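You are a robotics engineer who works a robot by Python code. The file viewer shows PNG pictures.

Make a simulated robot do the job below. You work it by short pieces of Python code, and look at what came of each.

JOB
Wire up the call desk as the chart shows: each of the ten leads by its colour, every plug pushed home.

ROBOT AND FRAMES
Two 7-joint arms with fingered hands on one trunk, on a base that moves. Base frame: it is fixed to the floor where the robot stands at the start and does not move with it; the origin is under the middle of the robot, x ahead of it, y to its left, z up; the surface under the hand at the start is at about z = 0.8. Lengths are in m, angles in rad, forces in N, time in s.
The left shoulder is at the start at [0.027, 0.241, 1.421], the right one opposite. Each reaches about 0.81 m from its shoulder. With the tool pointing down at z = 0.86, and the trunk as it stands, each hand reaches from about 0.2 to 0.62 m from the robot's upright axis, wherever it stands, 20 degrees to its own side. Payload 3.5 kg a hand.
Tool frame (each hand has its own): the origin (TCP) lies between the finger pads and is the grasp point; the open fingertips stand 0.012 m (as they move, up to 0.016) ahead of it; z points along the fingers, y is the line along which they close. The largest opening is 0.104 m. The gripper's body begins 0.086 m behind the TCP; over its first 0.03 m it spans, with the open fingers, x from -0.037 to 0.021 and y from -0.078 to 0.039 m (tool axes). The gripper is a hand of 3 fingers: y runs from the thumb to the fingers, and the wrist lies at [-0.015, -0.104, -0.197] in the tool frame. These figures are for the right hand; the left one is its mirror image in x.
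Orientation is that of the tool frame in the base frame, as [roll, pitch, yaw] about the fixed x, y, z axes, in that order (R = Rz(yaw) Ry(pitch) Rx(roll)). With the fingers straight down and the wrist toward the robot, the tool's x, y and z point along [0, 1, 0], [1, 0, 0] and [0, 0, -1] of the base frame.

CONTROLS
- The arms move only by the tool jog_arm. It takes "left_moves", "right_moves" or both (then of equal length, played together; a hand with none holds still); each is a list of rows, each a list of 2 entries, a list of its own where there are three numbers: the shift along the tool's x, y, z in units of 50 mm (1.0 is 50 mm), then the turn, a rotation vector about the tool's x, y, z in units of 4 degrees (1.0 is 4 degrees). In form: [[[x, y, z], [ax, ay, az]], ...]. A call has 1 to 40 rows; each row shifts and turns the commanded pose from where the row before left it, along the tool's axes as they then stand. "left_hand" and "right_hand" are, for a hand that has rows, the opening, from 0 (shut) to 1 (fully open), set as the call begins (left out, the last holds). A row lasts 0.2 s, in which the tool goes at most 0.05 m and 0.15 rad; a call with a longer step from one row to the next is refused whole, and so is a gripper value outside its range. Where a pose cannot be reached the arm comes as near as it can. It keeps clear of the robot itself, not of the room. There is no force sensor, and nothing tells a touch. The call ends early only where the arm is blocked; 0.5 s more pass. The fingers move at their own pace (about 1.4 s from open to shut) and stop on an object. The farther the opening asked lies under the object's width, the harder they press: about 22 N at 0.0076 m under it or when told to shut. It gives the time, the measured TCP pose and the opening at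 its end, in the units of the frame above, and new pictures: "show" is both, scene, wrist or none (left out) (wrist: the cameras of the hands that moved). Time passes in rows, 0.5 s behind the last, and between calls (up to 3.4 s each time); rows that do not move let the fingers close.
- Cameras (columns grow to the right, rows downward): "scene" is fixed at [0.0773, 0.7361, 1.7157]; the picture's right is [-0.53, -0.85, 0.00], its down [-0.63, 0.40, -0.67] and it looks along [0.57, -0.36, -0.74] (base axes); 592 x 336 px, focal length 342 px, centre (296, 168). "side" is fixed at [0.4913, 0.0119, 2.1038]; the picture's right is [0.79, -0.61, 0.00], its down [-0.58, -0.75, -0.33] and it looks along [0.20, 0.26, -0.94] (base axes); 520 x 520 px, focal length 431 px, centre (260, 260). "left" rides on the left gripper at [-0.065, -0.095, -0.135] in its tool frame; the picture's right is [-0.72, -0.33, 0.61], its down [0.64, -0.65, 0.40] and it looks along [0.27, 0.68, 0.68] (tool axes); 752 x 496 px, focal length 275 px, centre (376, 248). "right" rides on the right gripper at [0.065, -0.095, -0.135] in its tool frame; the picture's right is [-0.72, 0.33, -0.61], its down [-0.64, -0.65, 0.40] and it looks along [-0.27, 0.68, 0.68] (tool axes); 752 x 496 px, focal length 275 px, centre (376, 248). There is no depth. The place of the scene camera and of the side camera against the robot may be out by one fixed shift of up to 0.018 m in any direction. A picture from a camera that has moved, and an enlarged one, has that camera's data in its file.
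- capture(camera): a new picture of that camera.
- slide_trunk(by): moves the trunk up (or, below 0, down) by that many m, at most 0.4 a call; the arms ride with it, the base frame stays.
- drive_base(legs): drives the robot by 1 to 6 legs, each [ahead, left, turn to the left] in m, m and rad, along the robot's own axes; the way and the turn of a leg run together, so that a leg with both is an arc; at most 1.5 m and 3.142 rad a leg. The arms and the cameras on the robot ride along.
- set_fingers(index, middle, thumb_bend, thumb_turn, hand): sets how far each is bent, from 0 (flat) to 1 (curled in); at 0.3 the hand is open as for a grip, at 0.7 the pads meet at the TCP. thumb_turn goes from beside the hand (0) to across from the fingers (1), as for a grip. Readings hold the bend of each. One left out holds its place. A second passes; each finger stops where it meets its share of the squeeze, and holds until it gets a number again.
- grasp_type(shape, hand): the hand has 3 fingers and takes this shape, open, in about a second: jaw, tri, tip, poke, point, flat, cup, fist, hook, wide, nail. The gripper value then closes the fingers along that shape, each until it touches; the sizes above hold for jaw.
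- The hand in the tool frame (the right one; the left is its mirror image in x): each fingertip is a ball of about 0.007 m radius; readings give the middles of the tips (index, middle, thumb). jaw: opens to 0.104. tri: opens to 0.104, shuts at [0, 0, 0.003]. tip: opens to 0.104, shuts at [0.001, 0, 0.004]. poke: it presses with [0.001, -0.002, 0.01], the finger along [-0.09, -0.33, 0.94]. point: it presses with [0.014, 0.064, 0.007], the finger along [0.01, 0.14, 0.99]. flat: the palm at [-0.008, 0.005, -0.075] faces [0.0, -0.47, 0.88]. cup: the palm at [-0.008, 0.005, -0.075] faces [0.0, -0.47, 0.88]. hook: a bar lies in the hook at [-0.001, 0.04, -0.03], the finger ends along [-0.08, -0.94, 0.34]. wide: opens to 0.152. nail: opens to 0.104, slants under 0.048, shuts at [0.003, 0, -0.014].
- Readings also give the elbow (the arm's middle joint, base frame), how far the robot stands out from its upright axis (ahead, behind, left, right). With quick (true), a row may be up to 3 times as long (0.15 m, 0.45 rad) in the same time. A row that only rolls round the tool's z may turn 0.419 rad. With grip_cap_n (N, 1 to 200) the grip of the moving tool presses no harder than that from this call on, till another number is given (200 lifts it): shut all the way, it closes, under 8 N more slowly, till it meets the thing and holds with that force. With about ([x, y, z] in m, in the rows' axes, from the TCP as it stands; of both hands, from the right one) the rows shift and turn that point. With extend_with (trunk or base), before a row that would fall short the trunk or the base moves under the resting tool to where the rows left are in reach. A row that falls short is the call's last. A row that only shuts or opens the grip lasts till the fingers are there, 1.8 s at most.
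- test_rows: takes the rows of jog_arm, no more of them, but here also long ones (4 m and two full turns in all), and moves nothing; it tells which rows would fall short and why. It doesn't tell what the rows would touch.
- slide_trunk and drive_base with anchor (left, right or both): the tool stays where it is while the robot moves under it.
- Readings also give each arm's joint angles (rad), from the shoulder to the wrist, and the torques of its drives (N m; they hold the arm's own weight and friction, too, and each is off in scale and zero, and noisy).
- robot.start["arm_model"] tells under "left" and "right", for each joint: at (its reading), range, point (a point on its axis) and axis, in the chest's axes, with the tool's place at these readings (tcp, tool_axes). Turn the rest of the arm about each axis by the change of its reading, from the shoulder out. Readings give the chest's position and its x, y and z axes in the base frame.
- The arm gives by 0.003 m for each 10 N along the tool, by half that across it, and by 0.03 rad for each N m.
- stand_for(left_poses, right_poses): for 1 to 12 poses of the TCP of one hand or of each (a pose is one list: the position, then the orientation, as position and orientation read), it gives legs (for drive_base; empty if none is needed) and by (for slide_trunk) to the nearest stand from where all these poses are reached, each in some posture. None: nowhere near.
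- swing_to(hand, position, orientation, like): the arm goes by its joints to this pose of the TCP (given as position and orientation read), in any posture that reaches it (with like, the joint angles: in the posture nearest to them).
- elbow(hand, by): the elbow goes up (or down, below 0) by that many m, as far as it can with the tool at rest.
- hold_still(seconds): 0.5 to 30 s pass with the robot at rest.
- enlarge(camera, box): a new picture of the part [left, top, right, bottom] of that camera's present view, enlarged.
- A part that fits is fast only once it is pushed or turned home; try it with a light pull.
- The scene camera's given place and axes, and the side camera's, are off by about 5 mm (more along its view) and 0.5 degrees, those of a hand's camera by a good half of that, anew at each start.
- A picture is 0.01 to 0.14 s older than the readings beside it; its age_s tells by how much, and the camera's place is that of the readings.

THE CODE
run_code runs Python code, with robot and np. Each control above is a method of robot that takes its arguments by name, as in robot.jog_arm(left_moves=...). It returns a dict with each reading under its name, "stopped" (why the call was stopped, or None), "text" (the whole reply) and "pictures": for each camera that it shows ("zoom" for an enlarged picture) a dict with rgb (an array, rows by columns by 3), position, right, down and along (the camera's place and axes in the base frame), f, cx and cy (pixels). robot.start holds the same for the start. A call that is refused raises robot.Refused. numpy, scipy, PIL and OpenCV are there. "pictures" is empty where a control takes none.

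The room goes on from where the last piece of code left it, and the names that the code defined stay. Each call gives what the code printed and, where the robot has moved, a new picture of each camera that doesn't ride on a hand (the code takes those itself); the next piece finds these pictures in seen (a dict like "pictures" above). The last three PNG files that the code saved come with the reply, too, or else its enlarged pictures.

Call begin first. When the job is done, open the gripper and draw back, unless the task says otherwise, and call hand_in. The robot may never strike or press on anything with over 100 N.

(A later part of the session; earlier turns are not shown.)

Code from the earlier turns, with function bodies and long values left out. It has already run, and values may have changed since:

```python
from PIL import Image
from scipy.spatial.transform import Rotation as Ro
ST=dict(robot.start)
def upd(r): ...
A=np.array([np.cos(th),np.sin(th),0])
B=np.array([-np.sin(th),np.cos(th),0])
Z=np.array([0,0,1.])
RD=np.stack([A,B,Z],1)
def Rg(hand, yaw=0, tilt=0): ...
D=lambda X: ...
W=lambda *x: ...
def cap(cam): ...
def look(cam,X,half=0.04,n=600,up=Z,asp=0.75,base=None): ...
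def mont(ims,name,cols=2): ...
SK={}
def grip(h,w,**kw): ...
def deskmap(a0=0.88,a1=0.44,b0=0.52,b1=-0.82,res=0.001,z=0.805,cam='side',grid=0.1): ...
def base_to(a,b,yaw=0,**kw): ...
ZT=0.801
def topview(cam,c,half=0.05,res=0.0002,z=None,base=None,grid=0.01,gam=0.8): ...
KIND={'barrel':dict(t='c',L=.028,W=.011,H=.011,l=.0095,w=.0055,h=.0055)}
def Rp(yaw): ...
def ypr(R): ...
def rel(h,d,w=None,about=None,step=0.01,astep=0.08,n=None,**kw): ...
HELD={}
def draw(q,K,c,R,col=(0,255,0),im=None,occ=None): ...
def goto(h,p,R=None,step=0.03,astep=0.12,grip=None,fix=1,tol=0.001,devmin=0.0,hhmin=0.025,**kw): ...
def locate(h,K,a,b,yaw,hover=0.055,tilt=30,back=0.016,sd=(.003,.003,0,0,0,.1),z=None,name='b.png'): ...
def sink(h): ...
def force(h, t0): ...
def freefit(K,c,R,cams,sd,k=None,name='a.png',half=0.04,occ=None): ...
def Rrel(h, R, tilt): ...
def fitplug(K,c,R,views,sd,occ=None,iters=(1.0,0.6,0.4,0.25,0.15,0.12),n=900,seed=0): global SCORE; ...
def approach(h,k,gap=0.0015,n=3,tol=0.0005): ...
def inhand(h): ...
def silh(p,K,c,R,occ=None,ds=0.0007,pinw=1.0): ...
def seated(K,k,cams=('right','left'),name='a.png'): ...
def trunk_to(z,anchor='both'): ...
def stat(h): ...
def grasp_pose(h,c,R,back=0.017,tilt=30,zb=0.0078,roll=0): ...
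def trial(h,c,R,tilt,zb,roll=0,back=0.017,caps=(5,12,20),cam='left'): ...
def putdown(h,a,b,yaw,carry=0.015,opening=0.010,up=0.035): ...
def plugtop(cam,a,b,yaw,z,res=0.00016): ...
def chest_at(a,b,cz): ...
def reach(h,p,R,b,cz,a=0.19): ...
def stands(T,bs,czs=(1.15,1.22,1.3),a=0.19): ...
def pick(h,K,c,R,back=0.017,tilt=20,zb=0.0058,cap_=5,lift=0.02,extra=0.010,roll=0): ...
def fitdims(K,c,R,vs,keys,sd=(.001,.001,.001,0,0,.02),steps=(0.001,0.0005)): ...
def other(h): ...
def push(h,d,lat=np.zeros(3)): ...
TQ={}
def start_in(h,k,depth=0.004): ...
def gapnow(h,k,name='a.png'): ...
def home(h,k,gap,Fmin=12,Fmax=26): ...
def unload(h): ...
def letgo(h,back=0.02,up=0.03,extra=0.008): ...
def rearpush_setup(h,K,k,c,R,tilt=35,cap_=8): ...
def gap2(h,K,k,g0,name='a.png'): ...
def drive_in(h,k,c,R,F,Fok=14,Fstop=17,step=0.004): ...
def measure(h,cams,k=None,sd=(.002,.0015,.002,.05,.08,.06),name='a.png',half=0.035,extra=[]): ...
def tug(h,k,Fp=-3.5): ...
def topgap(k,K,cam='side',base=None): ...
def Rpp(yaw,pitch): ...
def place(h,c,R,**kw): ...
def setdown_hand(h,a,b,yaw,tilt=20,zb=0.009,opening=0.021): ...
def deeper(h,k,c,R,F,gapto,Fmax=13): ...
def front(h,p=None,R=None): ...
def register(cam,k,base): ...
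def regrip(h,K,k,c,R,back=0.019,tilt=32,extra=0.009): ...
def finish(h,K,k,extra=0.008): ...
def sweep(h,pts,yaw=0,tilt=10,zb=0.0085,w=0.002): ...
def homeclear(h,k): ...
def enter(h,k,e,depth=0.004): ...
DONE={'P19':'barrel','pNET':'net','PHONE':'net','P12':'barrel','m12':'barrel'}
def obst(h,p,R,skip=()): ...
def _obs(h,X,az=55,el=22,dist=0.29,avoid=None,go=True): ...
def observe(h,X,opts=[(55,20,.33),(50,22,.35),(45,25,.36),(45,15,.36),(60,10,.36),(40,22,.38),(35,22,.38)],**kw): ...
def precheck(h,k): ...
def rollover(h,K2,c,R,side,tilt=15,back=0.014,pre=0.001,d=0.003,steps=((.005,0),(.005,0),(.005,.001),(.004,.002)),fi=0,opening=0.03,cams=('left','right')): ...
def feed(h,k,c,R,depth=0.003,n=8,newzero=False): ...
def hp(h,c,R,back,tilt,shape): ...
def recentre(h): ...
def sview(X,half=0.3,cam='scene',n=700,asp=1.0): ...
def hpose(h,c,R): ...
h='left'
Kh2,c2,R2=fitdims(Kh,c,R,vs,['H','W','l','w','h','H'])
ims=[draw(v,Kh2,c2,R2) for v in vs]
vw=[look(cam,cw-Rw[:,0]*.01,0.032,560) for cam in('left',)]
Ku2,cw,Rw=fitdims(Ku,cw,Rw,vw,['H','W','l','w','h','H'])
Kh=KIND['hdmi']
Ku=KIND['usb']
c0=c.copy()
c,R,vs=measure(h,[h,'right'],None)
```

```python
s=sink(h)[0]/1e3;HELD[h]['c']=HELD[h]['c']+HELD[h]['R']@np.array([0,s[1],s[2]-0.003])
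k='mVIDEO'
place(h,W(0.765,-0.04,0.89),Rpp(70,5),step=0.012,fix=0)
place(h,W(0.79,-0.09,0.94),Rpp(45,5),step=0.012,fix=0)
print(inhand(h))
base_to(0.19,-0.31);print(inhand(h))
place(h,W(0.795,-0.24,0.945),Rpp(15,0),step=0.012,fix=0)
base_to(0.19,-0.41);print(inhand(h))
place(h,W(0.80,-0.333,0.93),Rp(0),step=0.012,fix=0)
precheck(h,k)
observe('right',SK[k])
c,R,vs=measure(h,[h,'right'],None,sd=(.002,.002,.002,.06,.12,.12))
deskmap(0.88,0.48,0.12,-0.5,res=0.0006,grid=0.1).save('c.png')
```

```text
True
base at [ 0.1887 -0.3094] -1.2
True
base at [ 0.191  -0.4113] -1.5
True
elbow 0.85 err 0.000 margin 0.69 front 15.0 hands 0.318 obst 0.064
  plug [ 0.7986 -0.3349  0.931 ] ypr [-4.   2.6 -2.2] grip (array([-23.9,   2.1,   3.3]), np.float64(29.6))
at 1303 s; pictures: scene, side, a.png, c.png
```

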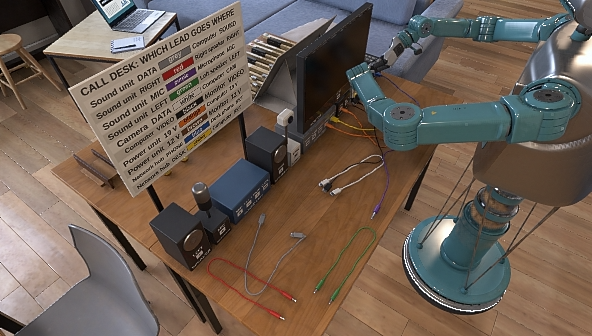

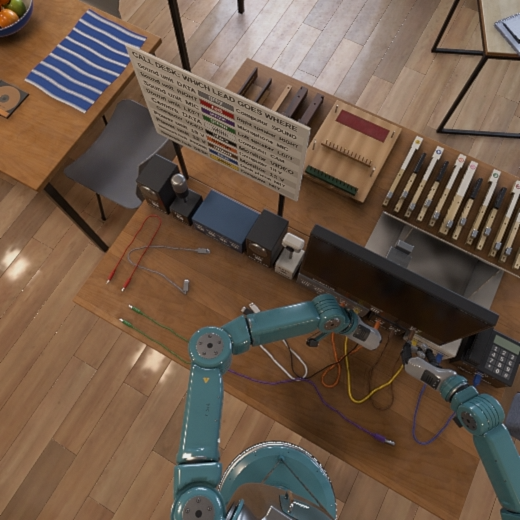

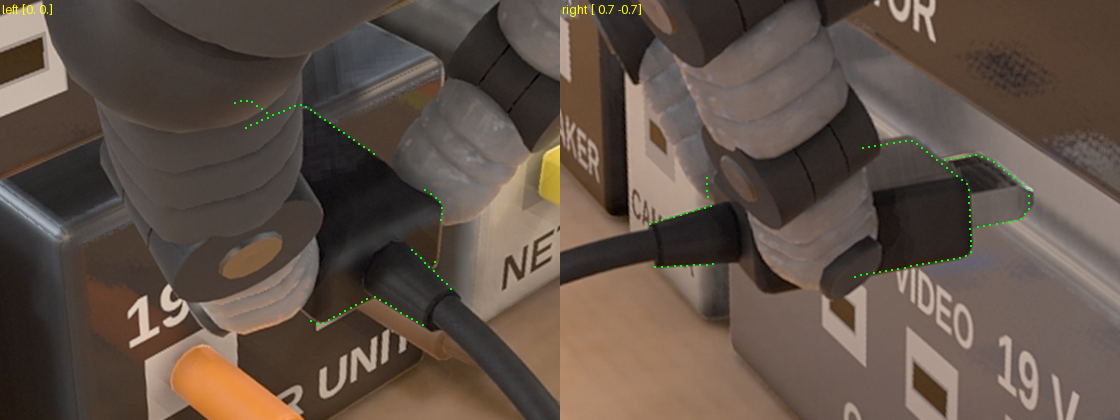

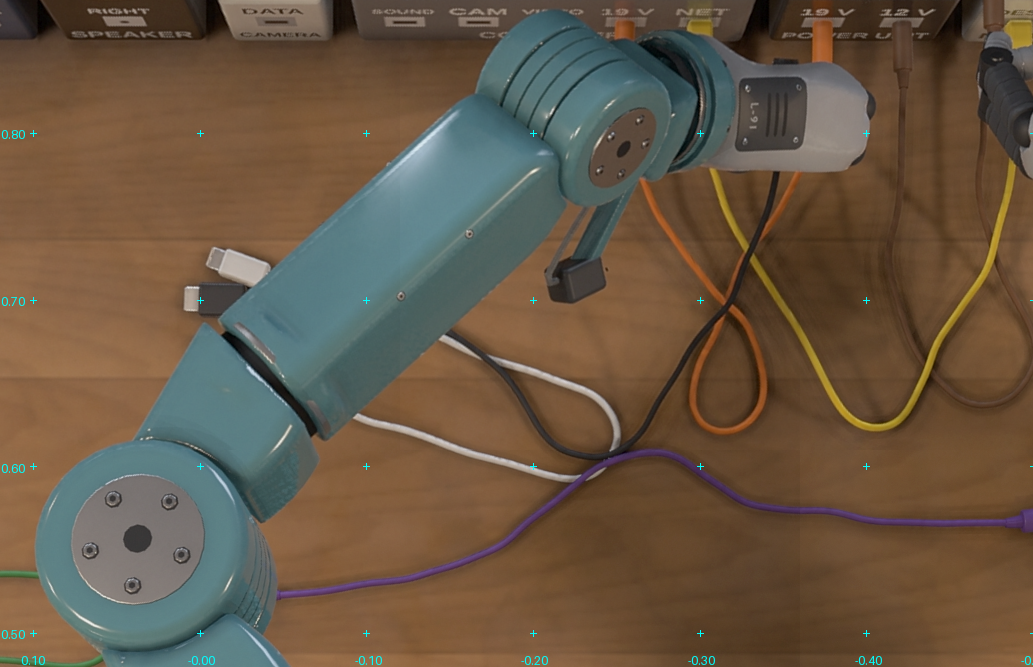

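```python
grip(h,0,grip_cap_n=15)
c,R,e=approach(h,k,gap=0.0015)
print(e*1e3)
```

```text
tip [-4.  -1.4  0.9] gap 13.0 ypr [-2.1  0.8  1.1] grip [-23.1   0.5   2.7] reg 0.52 0.44
  tip [-1.   0.8  0.7] gap 10.0 ypr [-0.3  0.1  0.3] grip [-22.5   0.5   3.4] reg 0.55 0.43
  tip [-2.3 -1.4 -0.8] gap 11.3 ypr [ 0.3 -0.1 -0.3] grip [-22.8  -0.8   3.9] reg 0.55 0.39
  tip [-2.1  0.1  0.1] gap 11.1 ypr [ 0.3 -0.1 -0.4] grip [-22.9   0.6   3.4] reg 0.55 0.43
[-2.0859  0.1442  0.0748]
at 1306 s; pictures: scene, side, a.png
```

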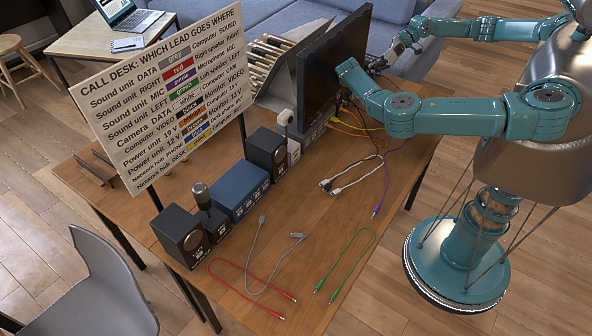

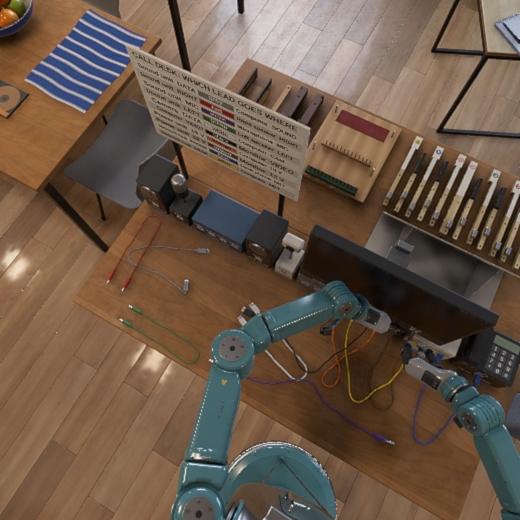

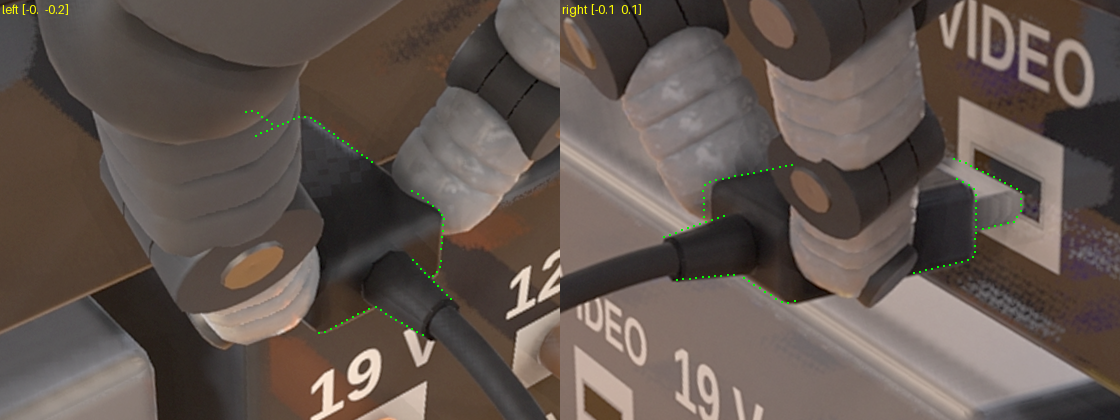

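```python
c,R,F,ok=feed(h,k,c,R,depth=0.004,newzero=True);print(ok)
```

```text
pushed 2.5 F [ 1.8 -1.1 -1.3] w 0.0151
  tip [-0.1  0.8 -0.4] gap 9.1 ypr [ 0.9 -0.8 -0.3] grip [-23.2  -0.5   2.7] reg 0.53 0.39
 pushed 2.5 F [ 2.5 -0.8 -1.1] w 0.0151
  tip [ 0.5  0.5 -0.2] gap 8.5 ypr [ 1.3 -1.   0. ] grip [-22.    0.3   3.5] reg 0.54 0.40
 pushed 2.5 F [ 4.7  0.1 -0.9] w 0.0138
  tip [ 2.2  1.1 -0.4] gap 6.8 ypr [ 5.3 -1.2 -1.4] grip [-23.6   0.6   4.9] reg 0.52 0.30
 pushed 1.8 F [ 6.8 -2.5 -1.8] w 0.0144
  tip [ 2.5  0.3 -0.2] gap 6.5 ypr [ 2.4 -0.7 -0.6] grip [-22.2   0.    4.2] reg 0.55 0.32
 pushed 1.5 F [ 7.7 -2.6 -1.8] w 0.0145
  tip [ 3.   0.8 -0.3] gap 6.0 ypr [ 3.3 -0.  -0.8] grip [-22.2  -0.5   4.4] reg 0.51 0.29
 pushed 1.0 F [ 8.2 -2.4 -1.7] w 0.0145
  tip [ 3.   0.6 -0.4] gap 6.0 ypr [ 3.1 -0.3 -1. ] grip [-22.   -0.5   4.4] reg 0.51 0.28
 pushed 1.0 F [ 9.3 -2.3 -1.7] w 0.0145
  tip [3.6 0.7 0.1] gap 5.3 ypr [ 3.9 -1.8 -1. ] grip [-22.2  -0.1   4.1] reg 0.56 0.27
True
at 1311 s; pictures: scene, side, b.png
```

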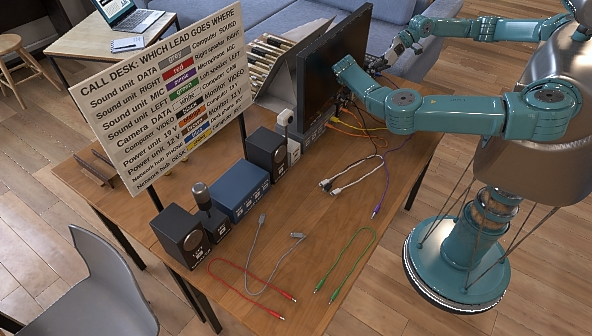

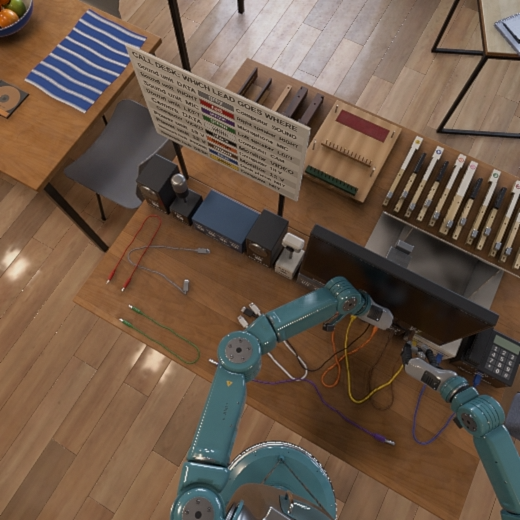

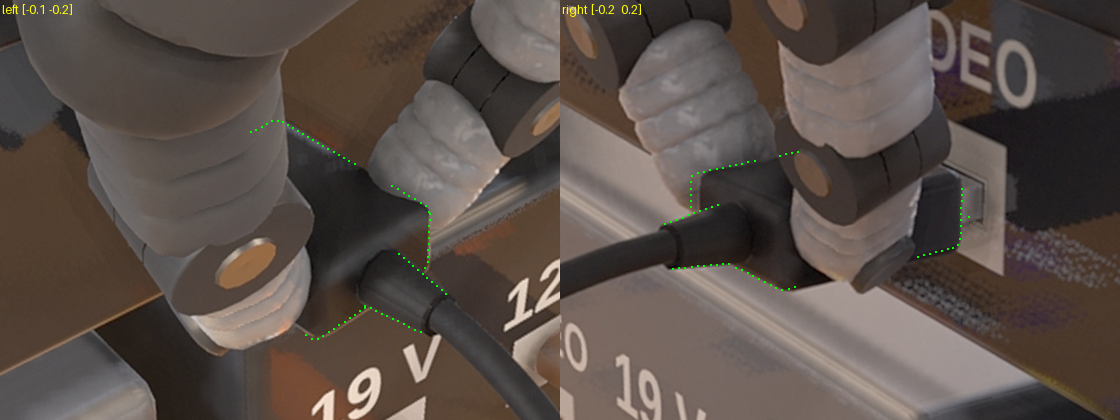

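```python
def square(h,k,c,R,d=0.0,gain=0.8):
    K=HELD[h]['K'];w=Ro.from_matrix(RD@R.T).as_rotvec() if K['t']=='b' else np.cross(R[:,0],A)
    g=c-R[:,0]*0.02;off=D(g-SK[k])
    rel(h,A*d-(B*off[1]+Z*off[2])*gain,w*gain,about=g,step=0.0015,astep=0.03);F=force(h,TQ[h]);print(' squared F',F)
    c,R,vs=measure(h,[h,other(h)],k,sd=(.002,.0007,.0007,.015,.035,.035),name='a.png');return c,R,F
c,R,F=square(h,k,c,R,0.001)
c,R,F=square(h,k,c,R,0.002)
```

```text
squared F [ 9.8 -1.4 -1.9]
  tip [ 4.3  0.4 -0.1] gap 4.7 ypr [ 2.1 -0.9 -0.4] grip [-21.3   0.2   3.9] reg 0.57 0.29
 squared F [11.6 -3.2 -3. ]
  tip [ 4.6  1.  -0.5] gap 4.4 ypr [ 1.9 -1.3 -0. ] grip [-21.2  -0.1   4.1] reg 0.44 0.29
at 1312 s; pictures: scene, side, a.png
```

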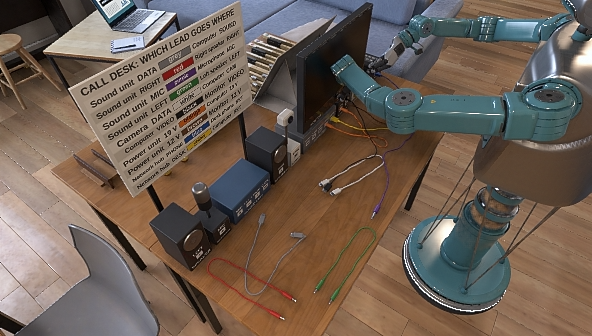

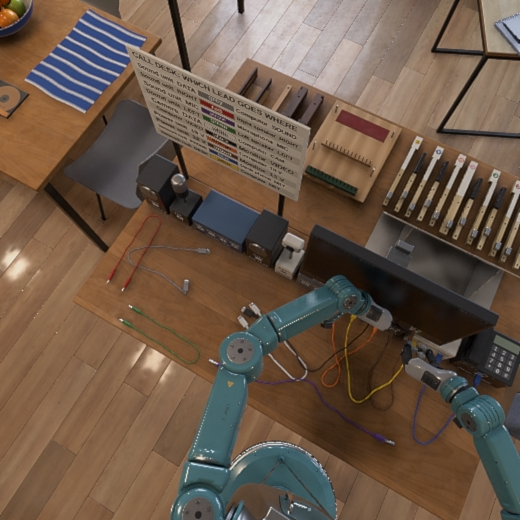

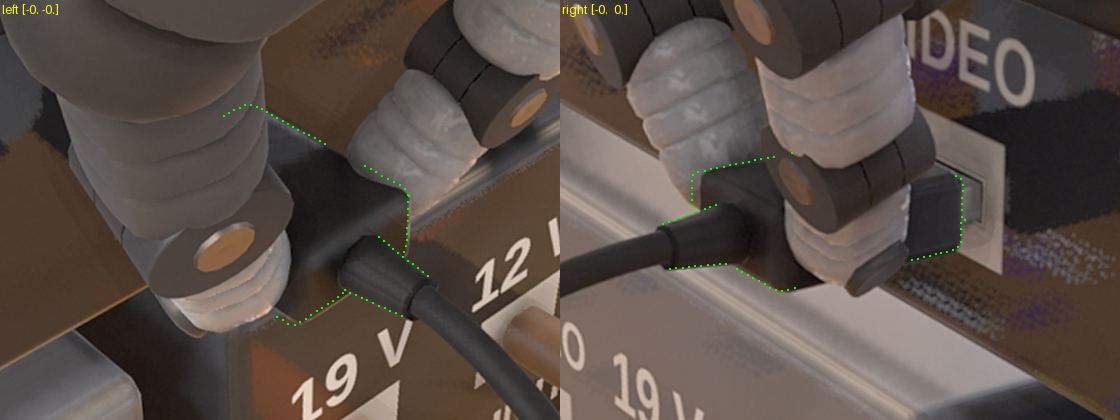

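```python
grip(h,0,grip_cap_n=20)
c,R,F=drive_in(h,k,c,R,F,Fok=14,Fstop=19,step=.003)
```

```text
pushed 3.0 F [14.3 -1.8 -3.1] w 0.0135
  tip [ 7.3 -0.1 -0.3] gap 1.6 ypr [ 5.  -0.9 -0.5] grip [-20.6   0.7   2.9] reg 0.58 0.24
 pushed 3.0 F [16.8 -1.4 -1.2] w 0.014
  tip [ 9.8 -0.8  0. ] gap -0.8 ypr [ 0.2 -0.4  0.1] grip [-20.6   1.1   3.8] reg 0.57 0.21
at 1315 s; pictures: scene, side, a.png
```

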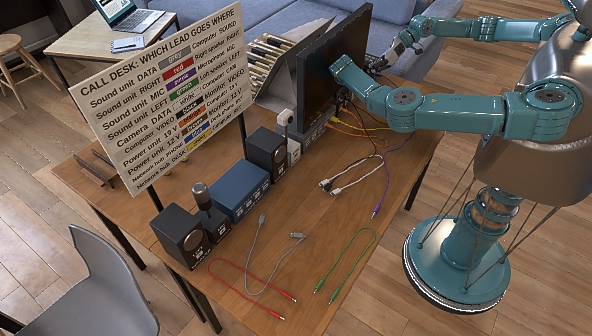

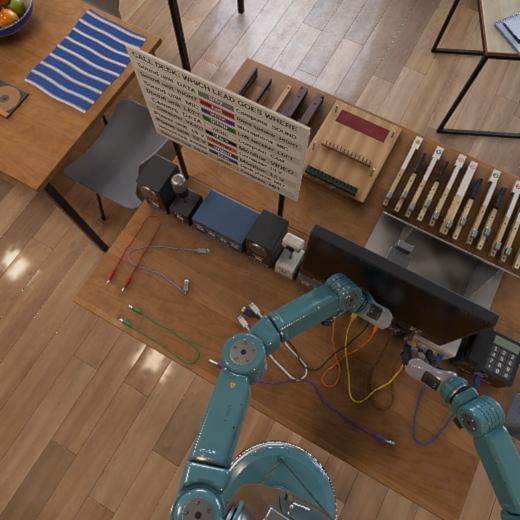

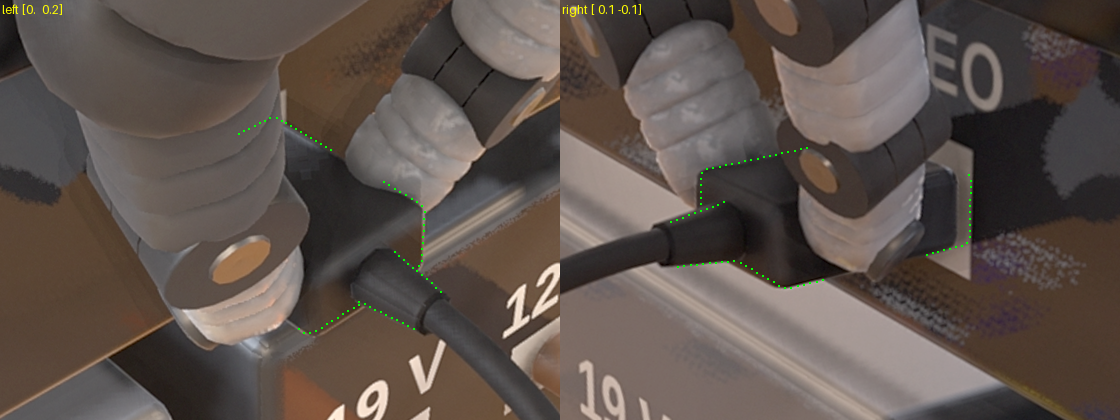

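```python
c,R=finish(h,Kh,k)
goto('left',W(0.72,-0.22,1.02),None,fix=0)
v=look('right',SK[k]-A*0.008,0.025,600)
mont([Image.fromarray((255*(v['rgb']/255.)**0.6).astype(np.uint8)),topgap(k,Kh)],'b.png')
```

```text
pushed 1.5 F [16.9 -1.5 -1.2] w 0.0141
plug [ 0.8549 -0.3334  0.9231] [-1.5 -0.  -0. ] tip-socket [ 1.47 -0.14  0.01] shoulder [-0.63 -0.08  0.01]
at 1322 s; pictures: scene, side, a.png, b.png
```

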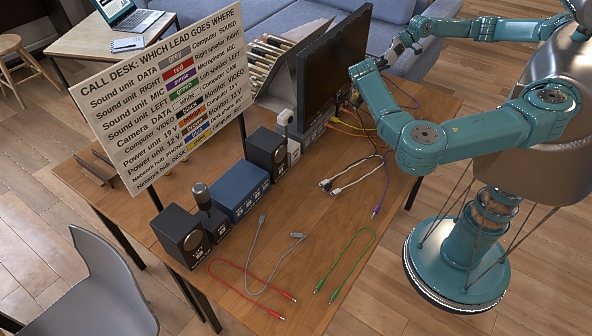

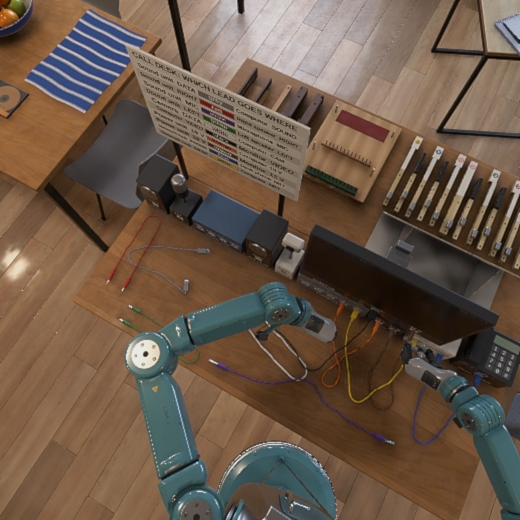

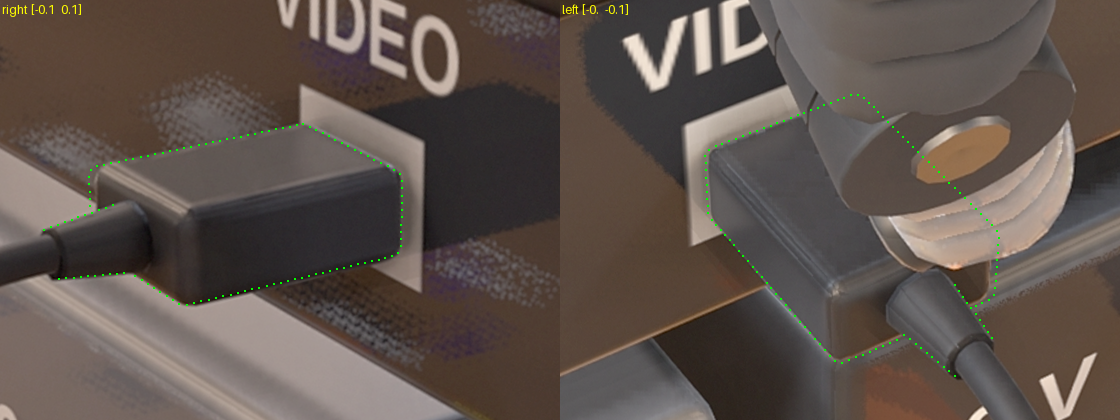

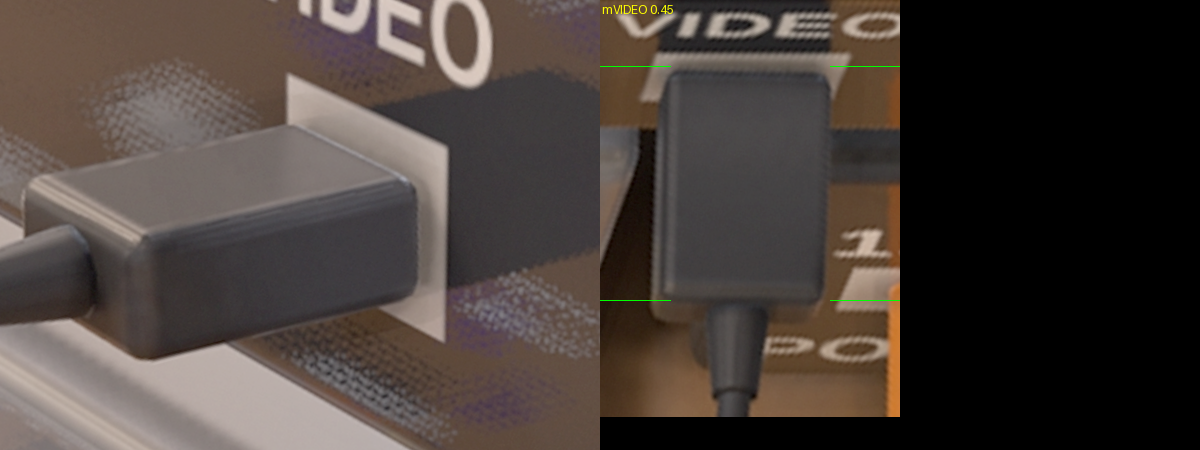

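```python
DONE['mVIDEO']='hdmi'
goto('left',SK[k]-A*0.06+Z*0.05,Rg('left',0,35),fix=0)
e=rearpush_setup(h,Kh,k,c,R,tilt=35,cap_=8);print(e)
for i in range(7):
    F=push(h,0.003)
    if F[0]>20: break
g,c,R=gap2(h,Kh,k,0.0003);print(g)
```

```text
left [ 0.8155 -0.3325  0.9261] w 0.0005 bend [0.68, 0.96, 0.69, 1.0] tips [[-0.9, 7.8, 4.6], [-0.1, -7.6, 2.9]] tip z [120.9 122.6]
[-0.     -0.0009 -0.    ]
 pushed 3.0 F [ 8.9 -3.5 -1.8] w 0.0
 pushed 3.0 F [15.3 -3.5 -3.4] w 0.0
 pushed 3.0 F [23.1 -3.9 -4.1] w 0.0
plug [ 0.8547 -0.3334  0.9229] [-0.   3.   0.3] tip-socket [ 8.16 -0.14  0.22] shoulder [-0.82 -0.14 -0.25]
0.0008234443355750081
at 1331 s; pictures: scene, side, a.png
```

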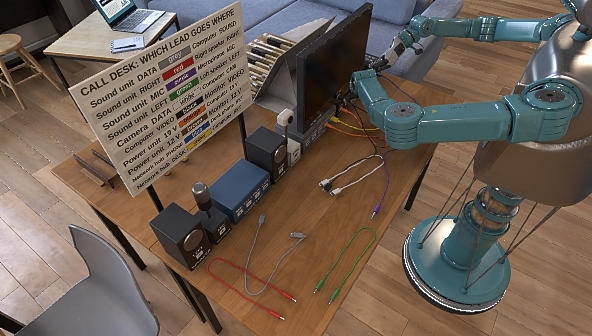

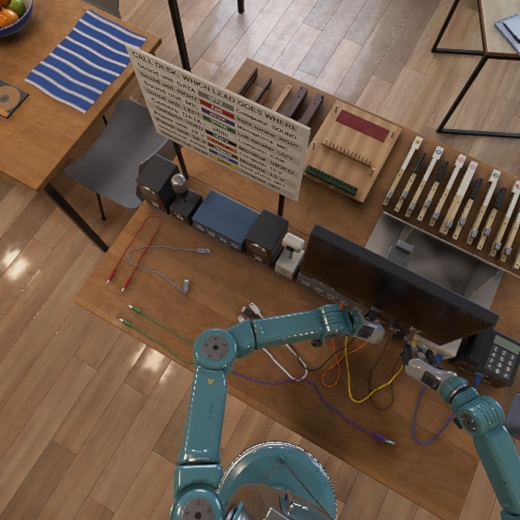

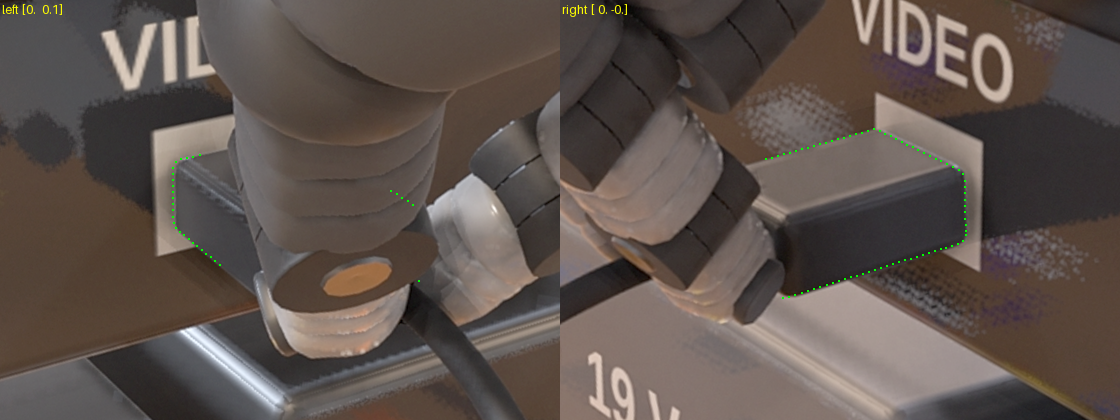

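```python
unload(h);grip(h,0.02,grip_cap_n=6);rel(h,-A*0.004+Z*0.025,step=0.008);rel(h,-A*0.03+Z*0.03,step=0.015)
goto('left',W(0.72,-0.22,1.02),Rg('left',0,22),fix=0)
c,R=seated(Kh,k,cams=('right','side'))
print(D(SK['mVIDEO']),D(SK['m12']))
goto('left',W(0.795,-0.24,0.985),Rg('left',0,12),fix=0)
print(D(cap('left')['position']))
ims=[Image.fromarray((255*(look(cam,X,0.02,500)['rgb']/255.)**0.6).astype(np.uint8)) for cam,X in(('left',SK[k]-A*0.006),('left',SK['m12']-A*0.006))]
mont(ims+[topgap(k,Kh)],'b.png',3)
```

```text
plug [ 0.8572 -0.3333  0.9232] [-0.8  1.2  0. ] tip-socket [ 3.79 -0.08  0.11] shoulder [ 1.69 -0.05  0.07]
[ 0.8555 -0.3333  0.9231] [ 0.8553 -0.4494  0.9232]
[ 0.7047 -0.1423  1.1051]
at 1339 s; pictures: scene, side, a.png, b.png
```

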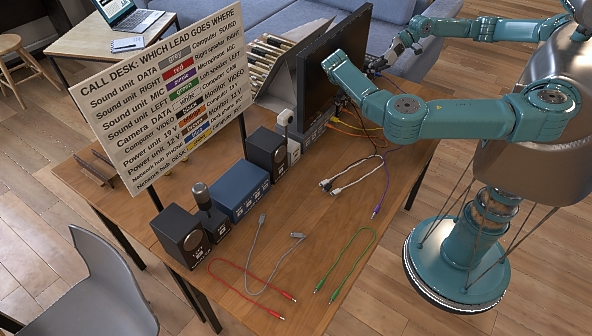

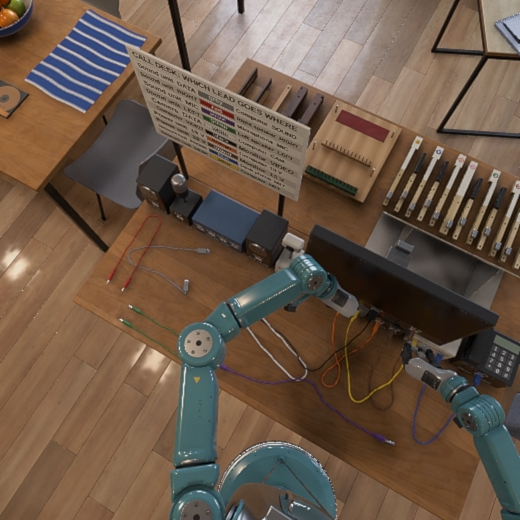

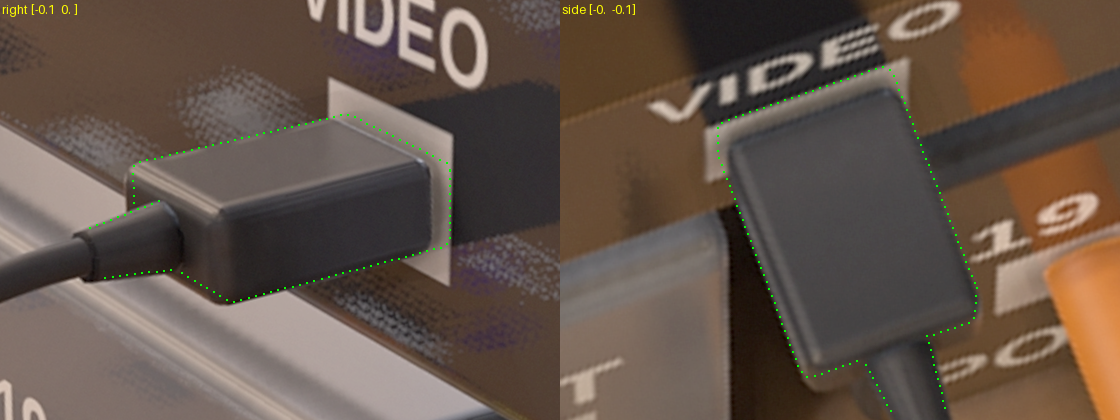

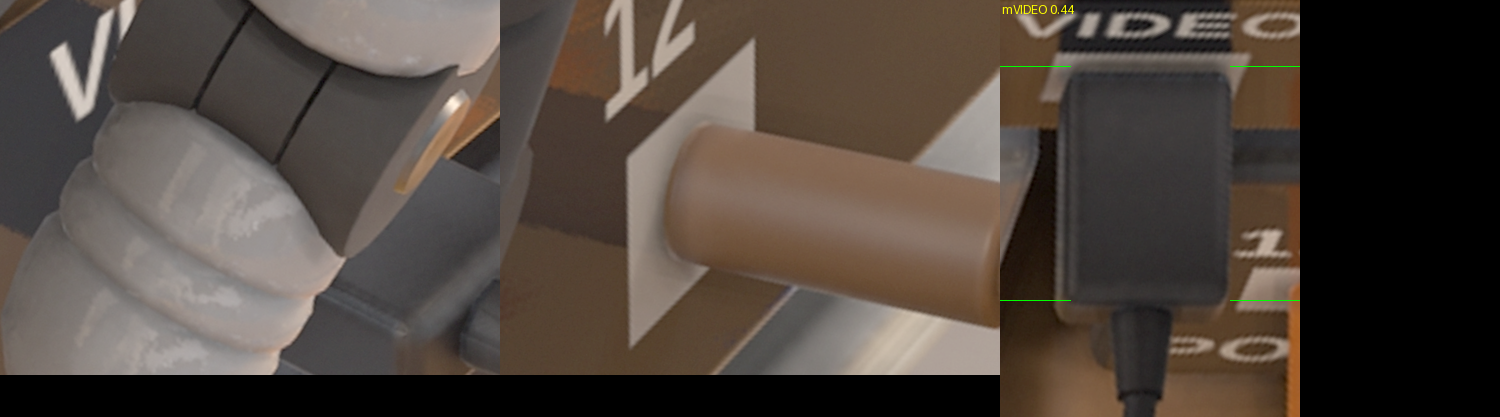

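```python
goto('left',W(0.68,-0.12,1.0),Rg('left',0,22),fix=0)
goto('right',W(0.64,-0.60,1.02),Rg('right',10,25),fix=0)
base_to(0.18,-0.17)
deskmap(0.82,0.48,0.12,-0.36,res=0.0004,grid=0.05).save('c.png')
```

```text
base at [ 0.1773 -0.1609] -1.6
at 1344 s; pictures: scene, side, c.png
```

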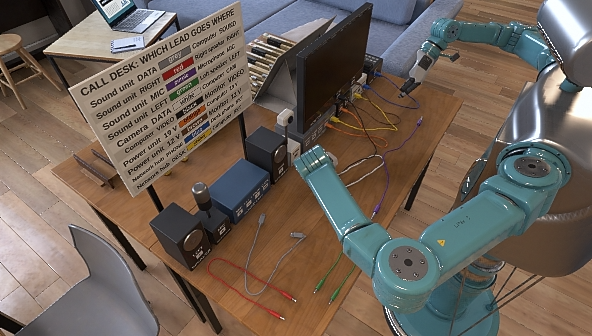

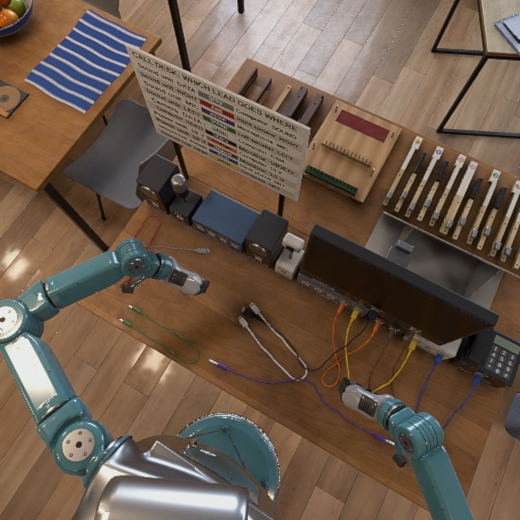

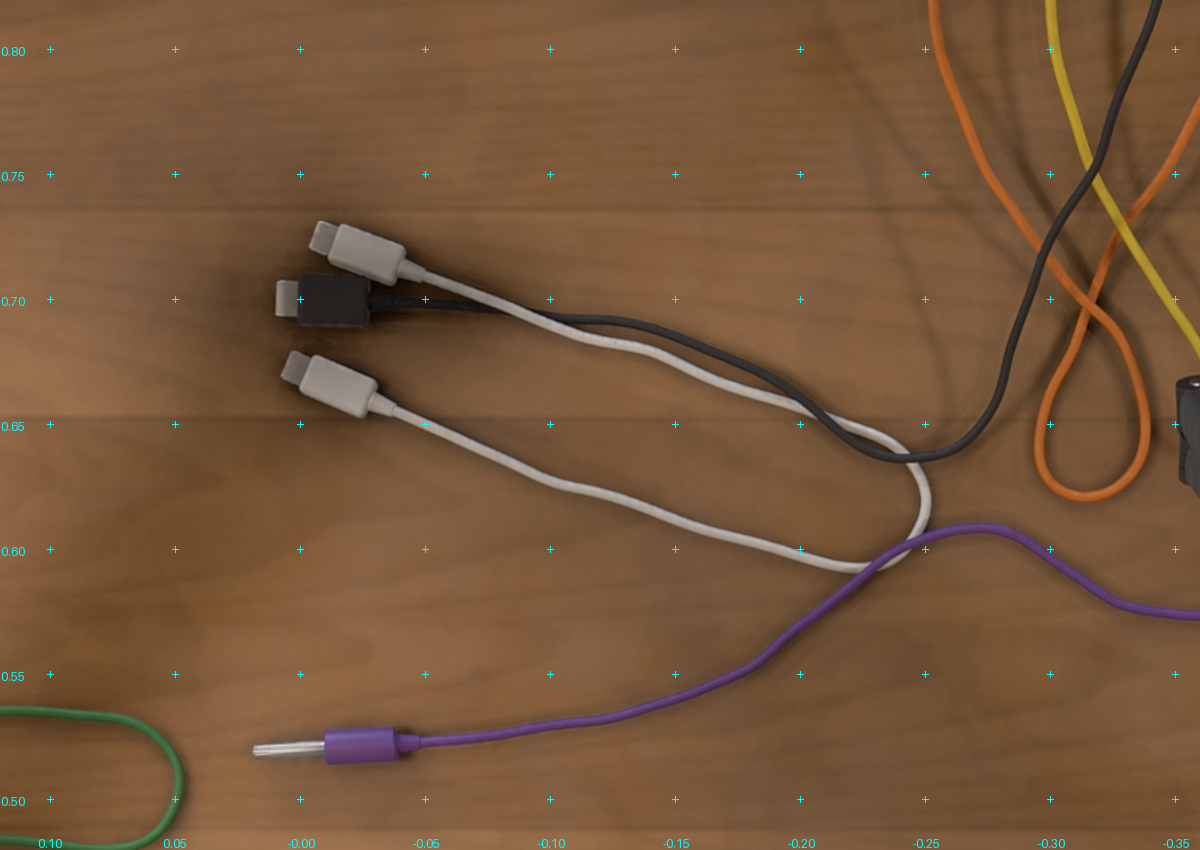

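```python
def topdrag(h,p0,p1,H,yaw,tilt=10,dyaw=0,Fz=3.0):
    grip(h,0.001,grip_cap_n=10)
    def RR(y): return Ro.from_rotvec(Rp(y)[:,0]*np.radians(4)*(1 if h=='right' else -1)).as_matrix()@Rg(h,y,tilt)
    Rh=RR(yaw);tm=np.array(ST[h+'_fingertips'])[[0,2]].mean(0);p=W(*p0,ZT+H+0.007)-Rh@tm
    goto(h,p+Z*0.04,Rh,fix=0);goto(h,p+Z*0.006,Rh,step=0.01,fix=1);T0=np.array(ST[h+'_joint torques'])
    goto(h,p,Rh,step=0.003,fix=0);F=force(h,T0)
    for i in range(4):
        if F[2]<-Fz: break
        rel(h,-Z*0.0008);F=force(h,T0)
    print(F);stat(h)
    rel(h,W(*p1,0)-W(*p0,0),Z*np.radians(dyaw) if dyaw else None,step=0.004);print(force(h,T0))
    rel(h,Z*0.04,step=0.01)
topdrag('left',(0.718,-0.026),(0.757,-0.018),0.008,-22)
goto('left',W(0.72,0.0,0.90),Rg('left',50,22),fix=0)
c,R,im=locate(h,Ku,0.762,-0.005,66,tilt=22,back=0.019,sd=(.006,.006,0,0,0,.15))
topview('left',W(0.72,-0.03,0.808),0.07,0.0002).save('c.png')
```

```text
[ 1.5 -1.4 -5.7]
left [ 0.7184 -0.0241  0.8213] w 0.0 bend [0.7, 1.0, 0.7, 1.0] tips [[-1.4, 5.2, 4.0], [0.4, -4.2, 3.1]] tip z [16.4 17.1]
[-0.5 -0.   0.7]
located [ 0.7236 -0.0119  0.805 ] [70.1  0.  -0. ] shift [-38.4  -6.9   0. ]
at 1359 s; pictures: scene, side, b.png, c.png
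```

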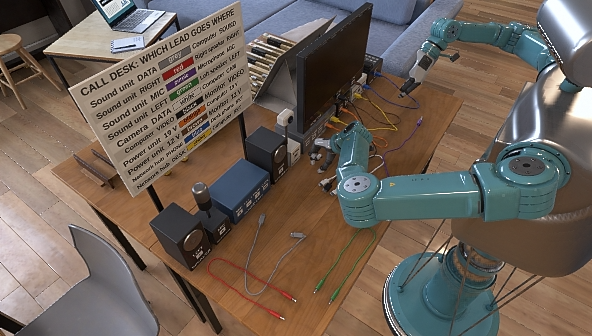

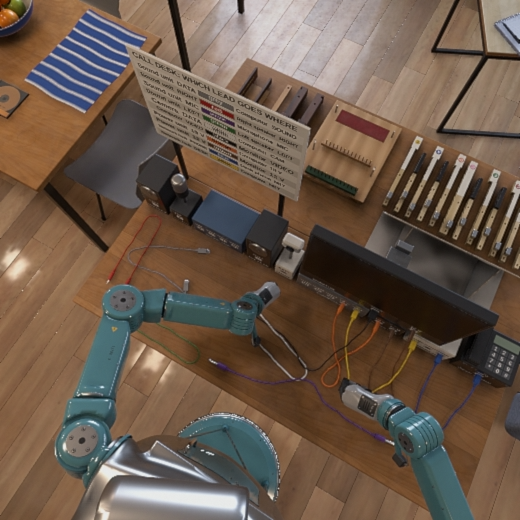

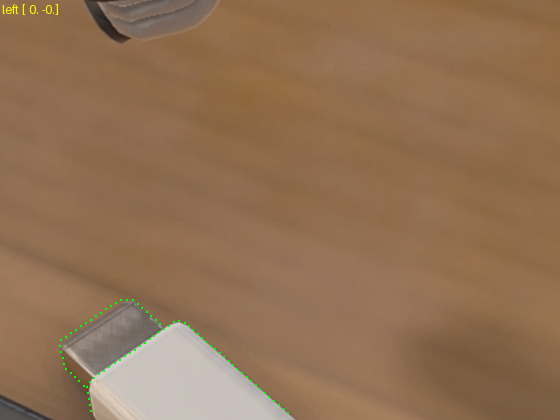

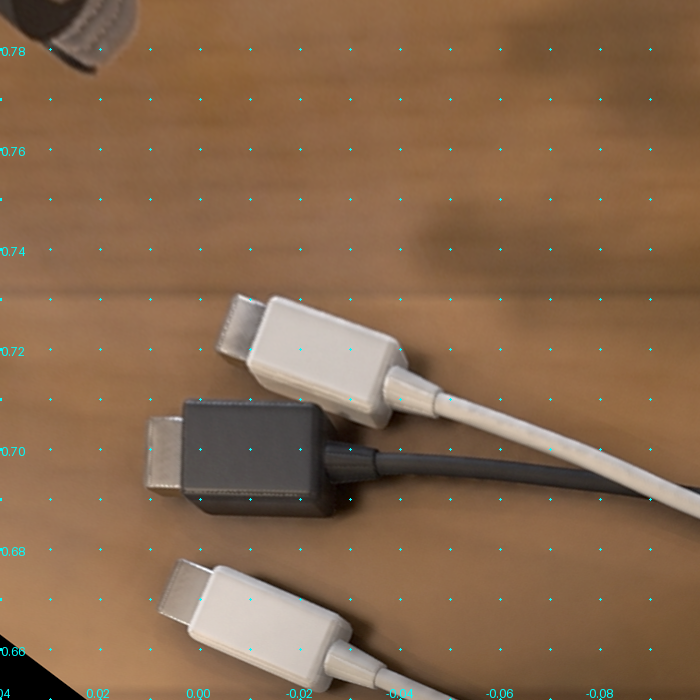

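```python
rel(h,Z*0.04,step=0.02)
upd(robot.grasp_type(shape='point',hand='left'));stat(h)
def paddrag(h,p0,p1,H,yaw,tilt=5,roll=18,Fz=2.5):
    Rh=Ro.from_rotvec(Rp(yaw)[:,0]*np.radians(roll)*(1 if h=='right' else -1)).as_matrix()@Rg(h,yaw,tilt)
    T=np.array(ST[h+'_fingertips']);tm=T[0];print('heights of tips over index',((T-tm)@Rh.T)[:,2].round(3))
    p=W(*p0,ZT+H+0.007)-Rh@tm
    goto(h,p+Z*0.04,Rh,fix=0);goto(h,p+Z*0.006,Rh,step=0.01,fix=1);T0=np.array(ST[h+'_joint torques'])
    goto(h,p,Rh,step=0.003,fix=0);F=force(h,T0)
    for i in range(4):
        if F[2]<-Fz: break
        rel(h,-Z*0.0008);F=force(h,T0)
    print(F);stat(h);im=Image.fromarray(look(h,W(*p0,ZT+H),0.04,500)['rgb'])
    rel(h,W(*p1,0)-W(*p0,0),step=0.004);print(force(h,T0));im2=Image.fromarray(look(h,W(*p1,ZT+H),0.04,500)['rgb'])
    rel(h,Z*0.04,step=0.01);mont([im,im2],'a.png')
paddrag(h,(0.7185,-0.026),(0.757,-0.02),0.008,70)
topview('left',W(0.72,-0.03,0.808),0.07,0.0002).save('c.png')
```

```text
left [ 0.7518 -0.025   0.9081] w 0.0003 bend [0.25, 0.98, 1.0, 0.67] tips [[-14.4, 68.2, -1.9], [-19.5, 32.9, -27.2]] tip z [103.2 124.9]
heights of tips over index [0.    0.028 0.013]
[ 0.8 -1.  -3.3]
left [0.6627 0.0113 0.7962] w 0.0002 bend [0.28, 1.0, 0.99, 0.87] tips [[-13.7, 63.2, -0.3], [-16.5, 31.8, -27.2]] tip z [14.  29.5]
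[ 3.9 -1.9 -2.7]
at 1369 s; pictures: scene, side, a.png, c.png
```

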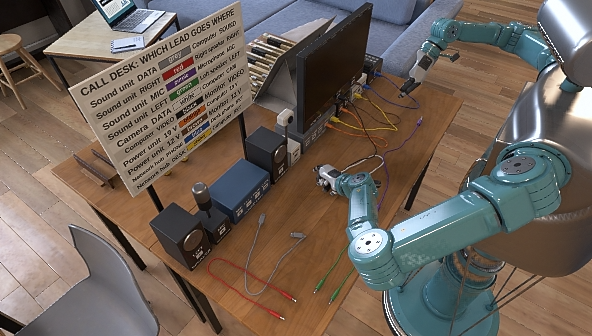

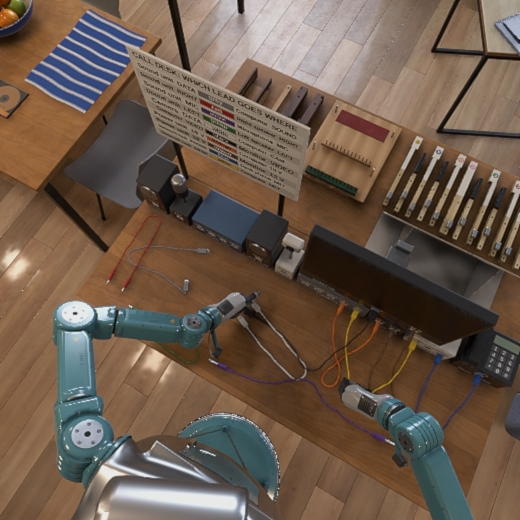

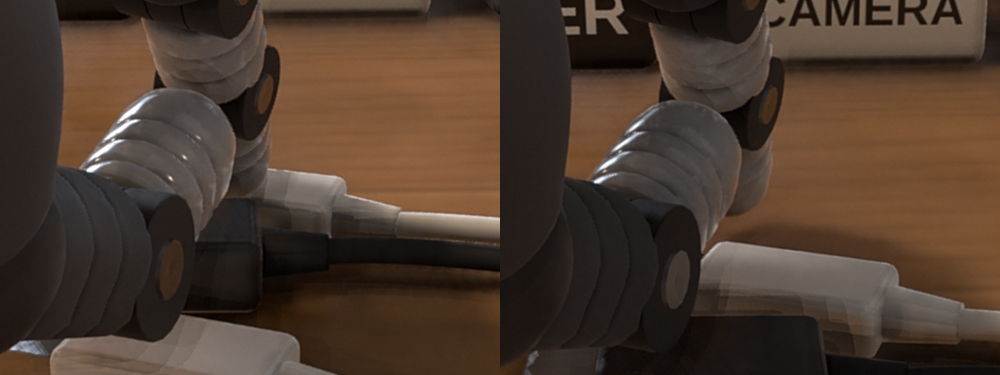

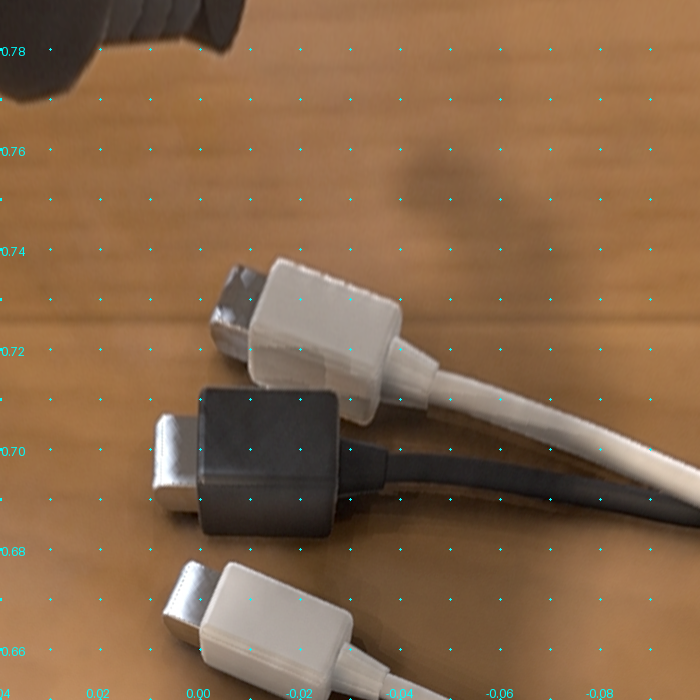

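```python
stat(h)
def fpose(h,a,b,z,yaw,tilt=5,roll=-5):
    Rh=Ro.from_rotvec(Rp(yaw)[:,0]*np.radians(roll)*(1 if h=='right' else -1)).as_matrix()@Rg(h,yaw,tilt)
    return W(a,b,ZT+z)-Rh@np.array(ST[h+'_fingertips'])[0],Rh
goto(h,*fpose(h,0.72,0.02,0.06,40),fix=0)
vs=[look('left',W(0.71,-0.015,0.805),0.04,560),look('side',W(0.71,-0.015,0.805),0.04,560)]
cw,Rw=fitplug(Ku,W(0.725,-0.012,ZT+0.004),Rp(70),vs[:1],(.004,.004,0,0,0,.1))
cb,Rb=fitplug(Kh,W(0.699,0.001,ZT+0.0049),Rp(89),vs[:1],(.002,.002,0,0,0,.05))
print(D(cw),ypr(Rw),D(cb),ypr(Rb))
mont([draw(vs[0],Ku,cw,Rw),draw(vs[0],Kh,cb,Rb)],'a.png')
topview('left',W(0.72,-0.02,0.807),0.05,0.00015).save('c.png')
```

```text
left [0.7028 0.0159 0.8338] w 0.0959 bend [0.29, 1.0, 0.99, 0.87] tips [[-12.7, 62.7, -0.1], [-16.5, 31.8, -27.2]] tip z [51.1 67. ]
[ 0.7316 -0.0116  0.805 ] [69.  0. -0.] [0.7009 0.0008 0.8059] [88.3 -0.  -0. ]
at 1371 s; pictures: scene, side, a.png, c.png
```

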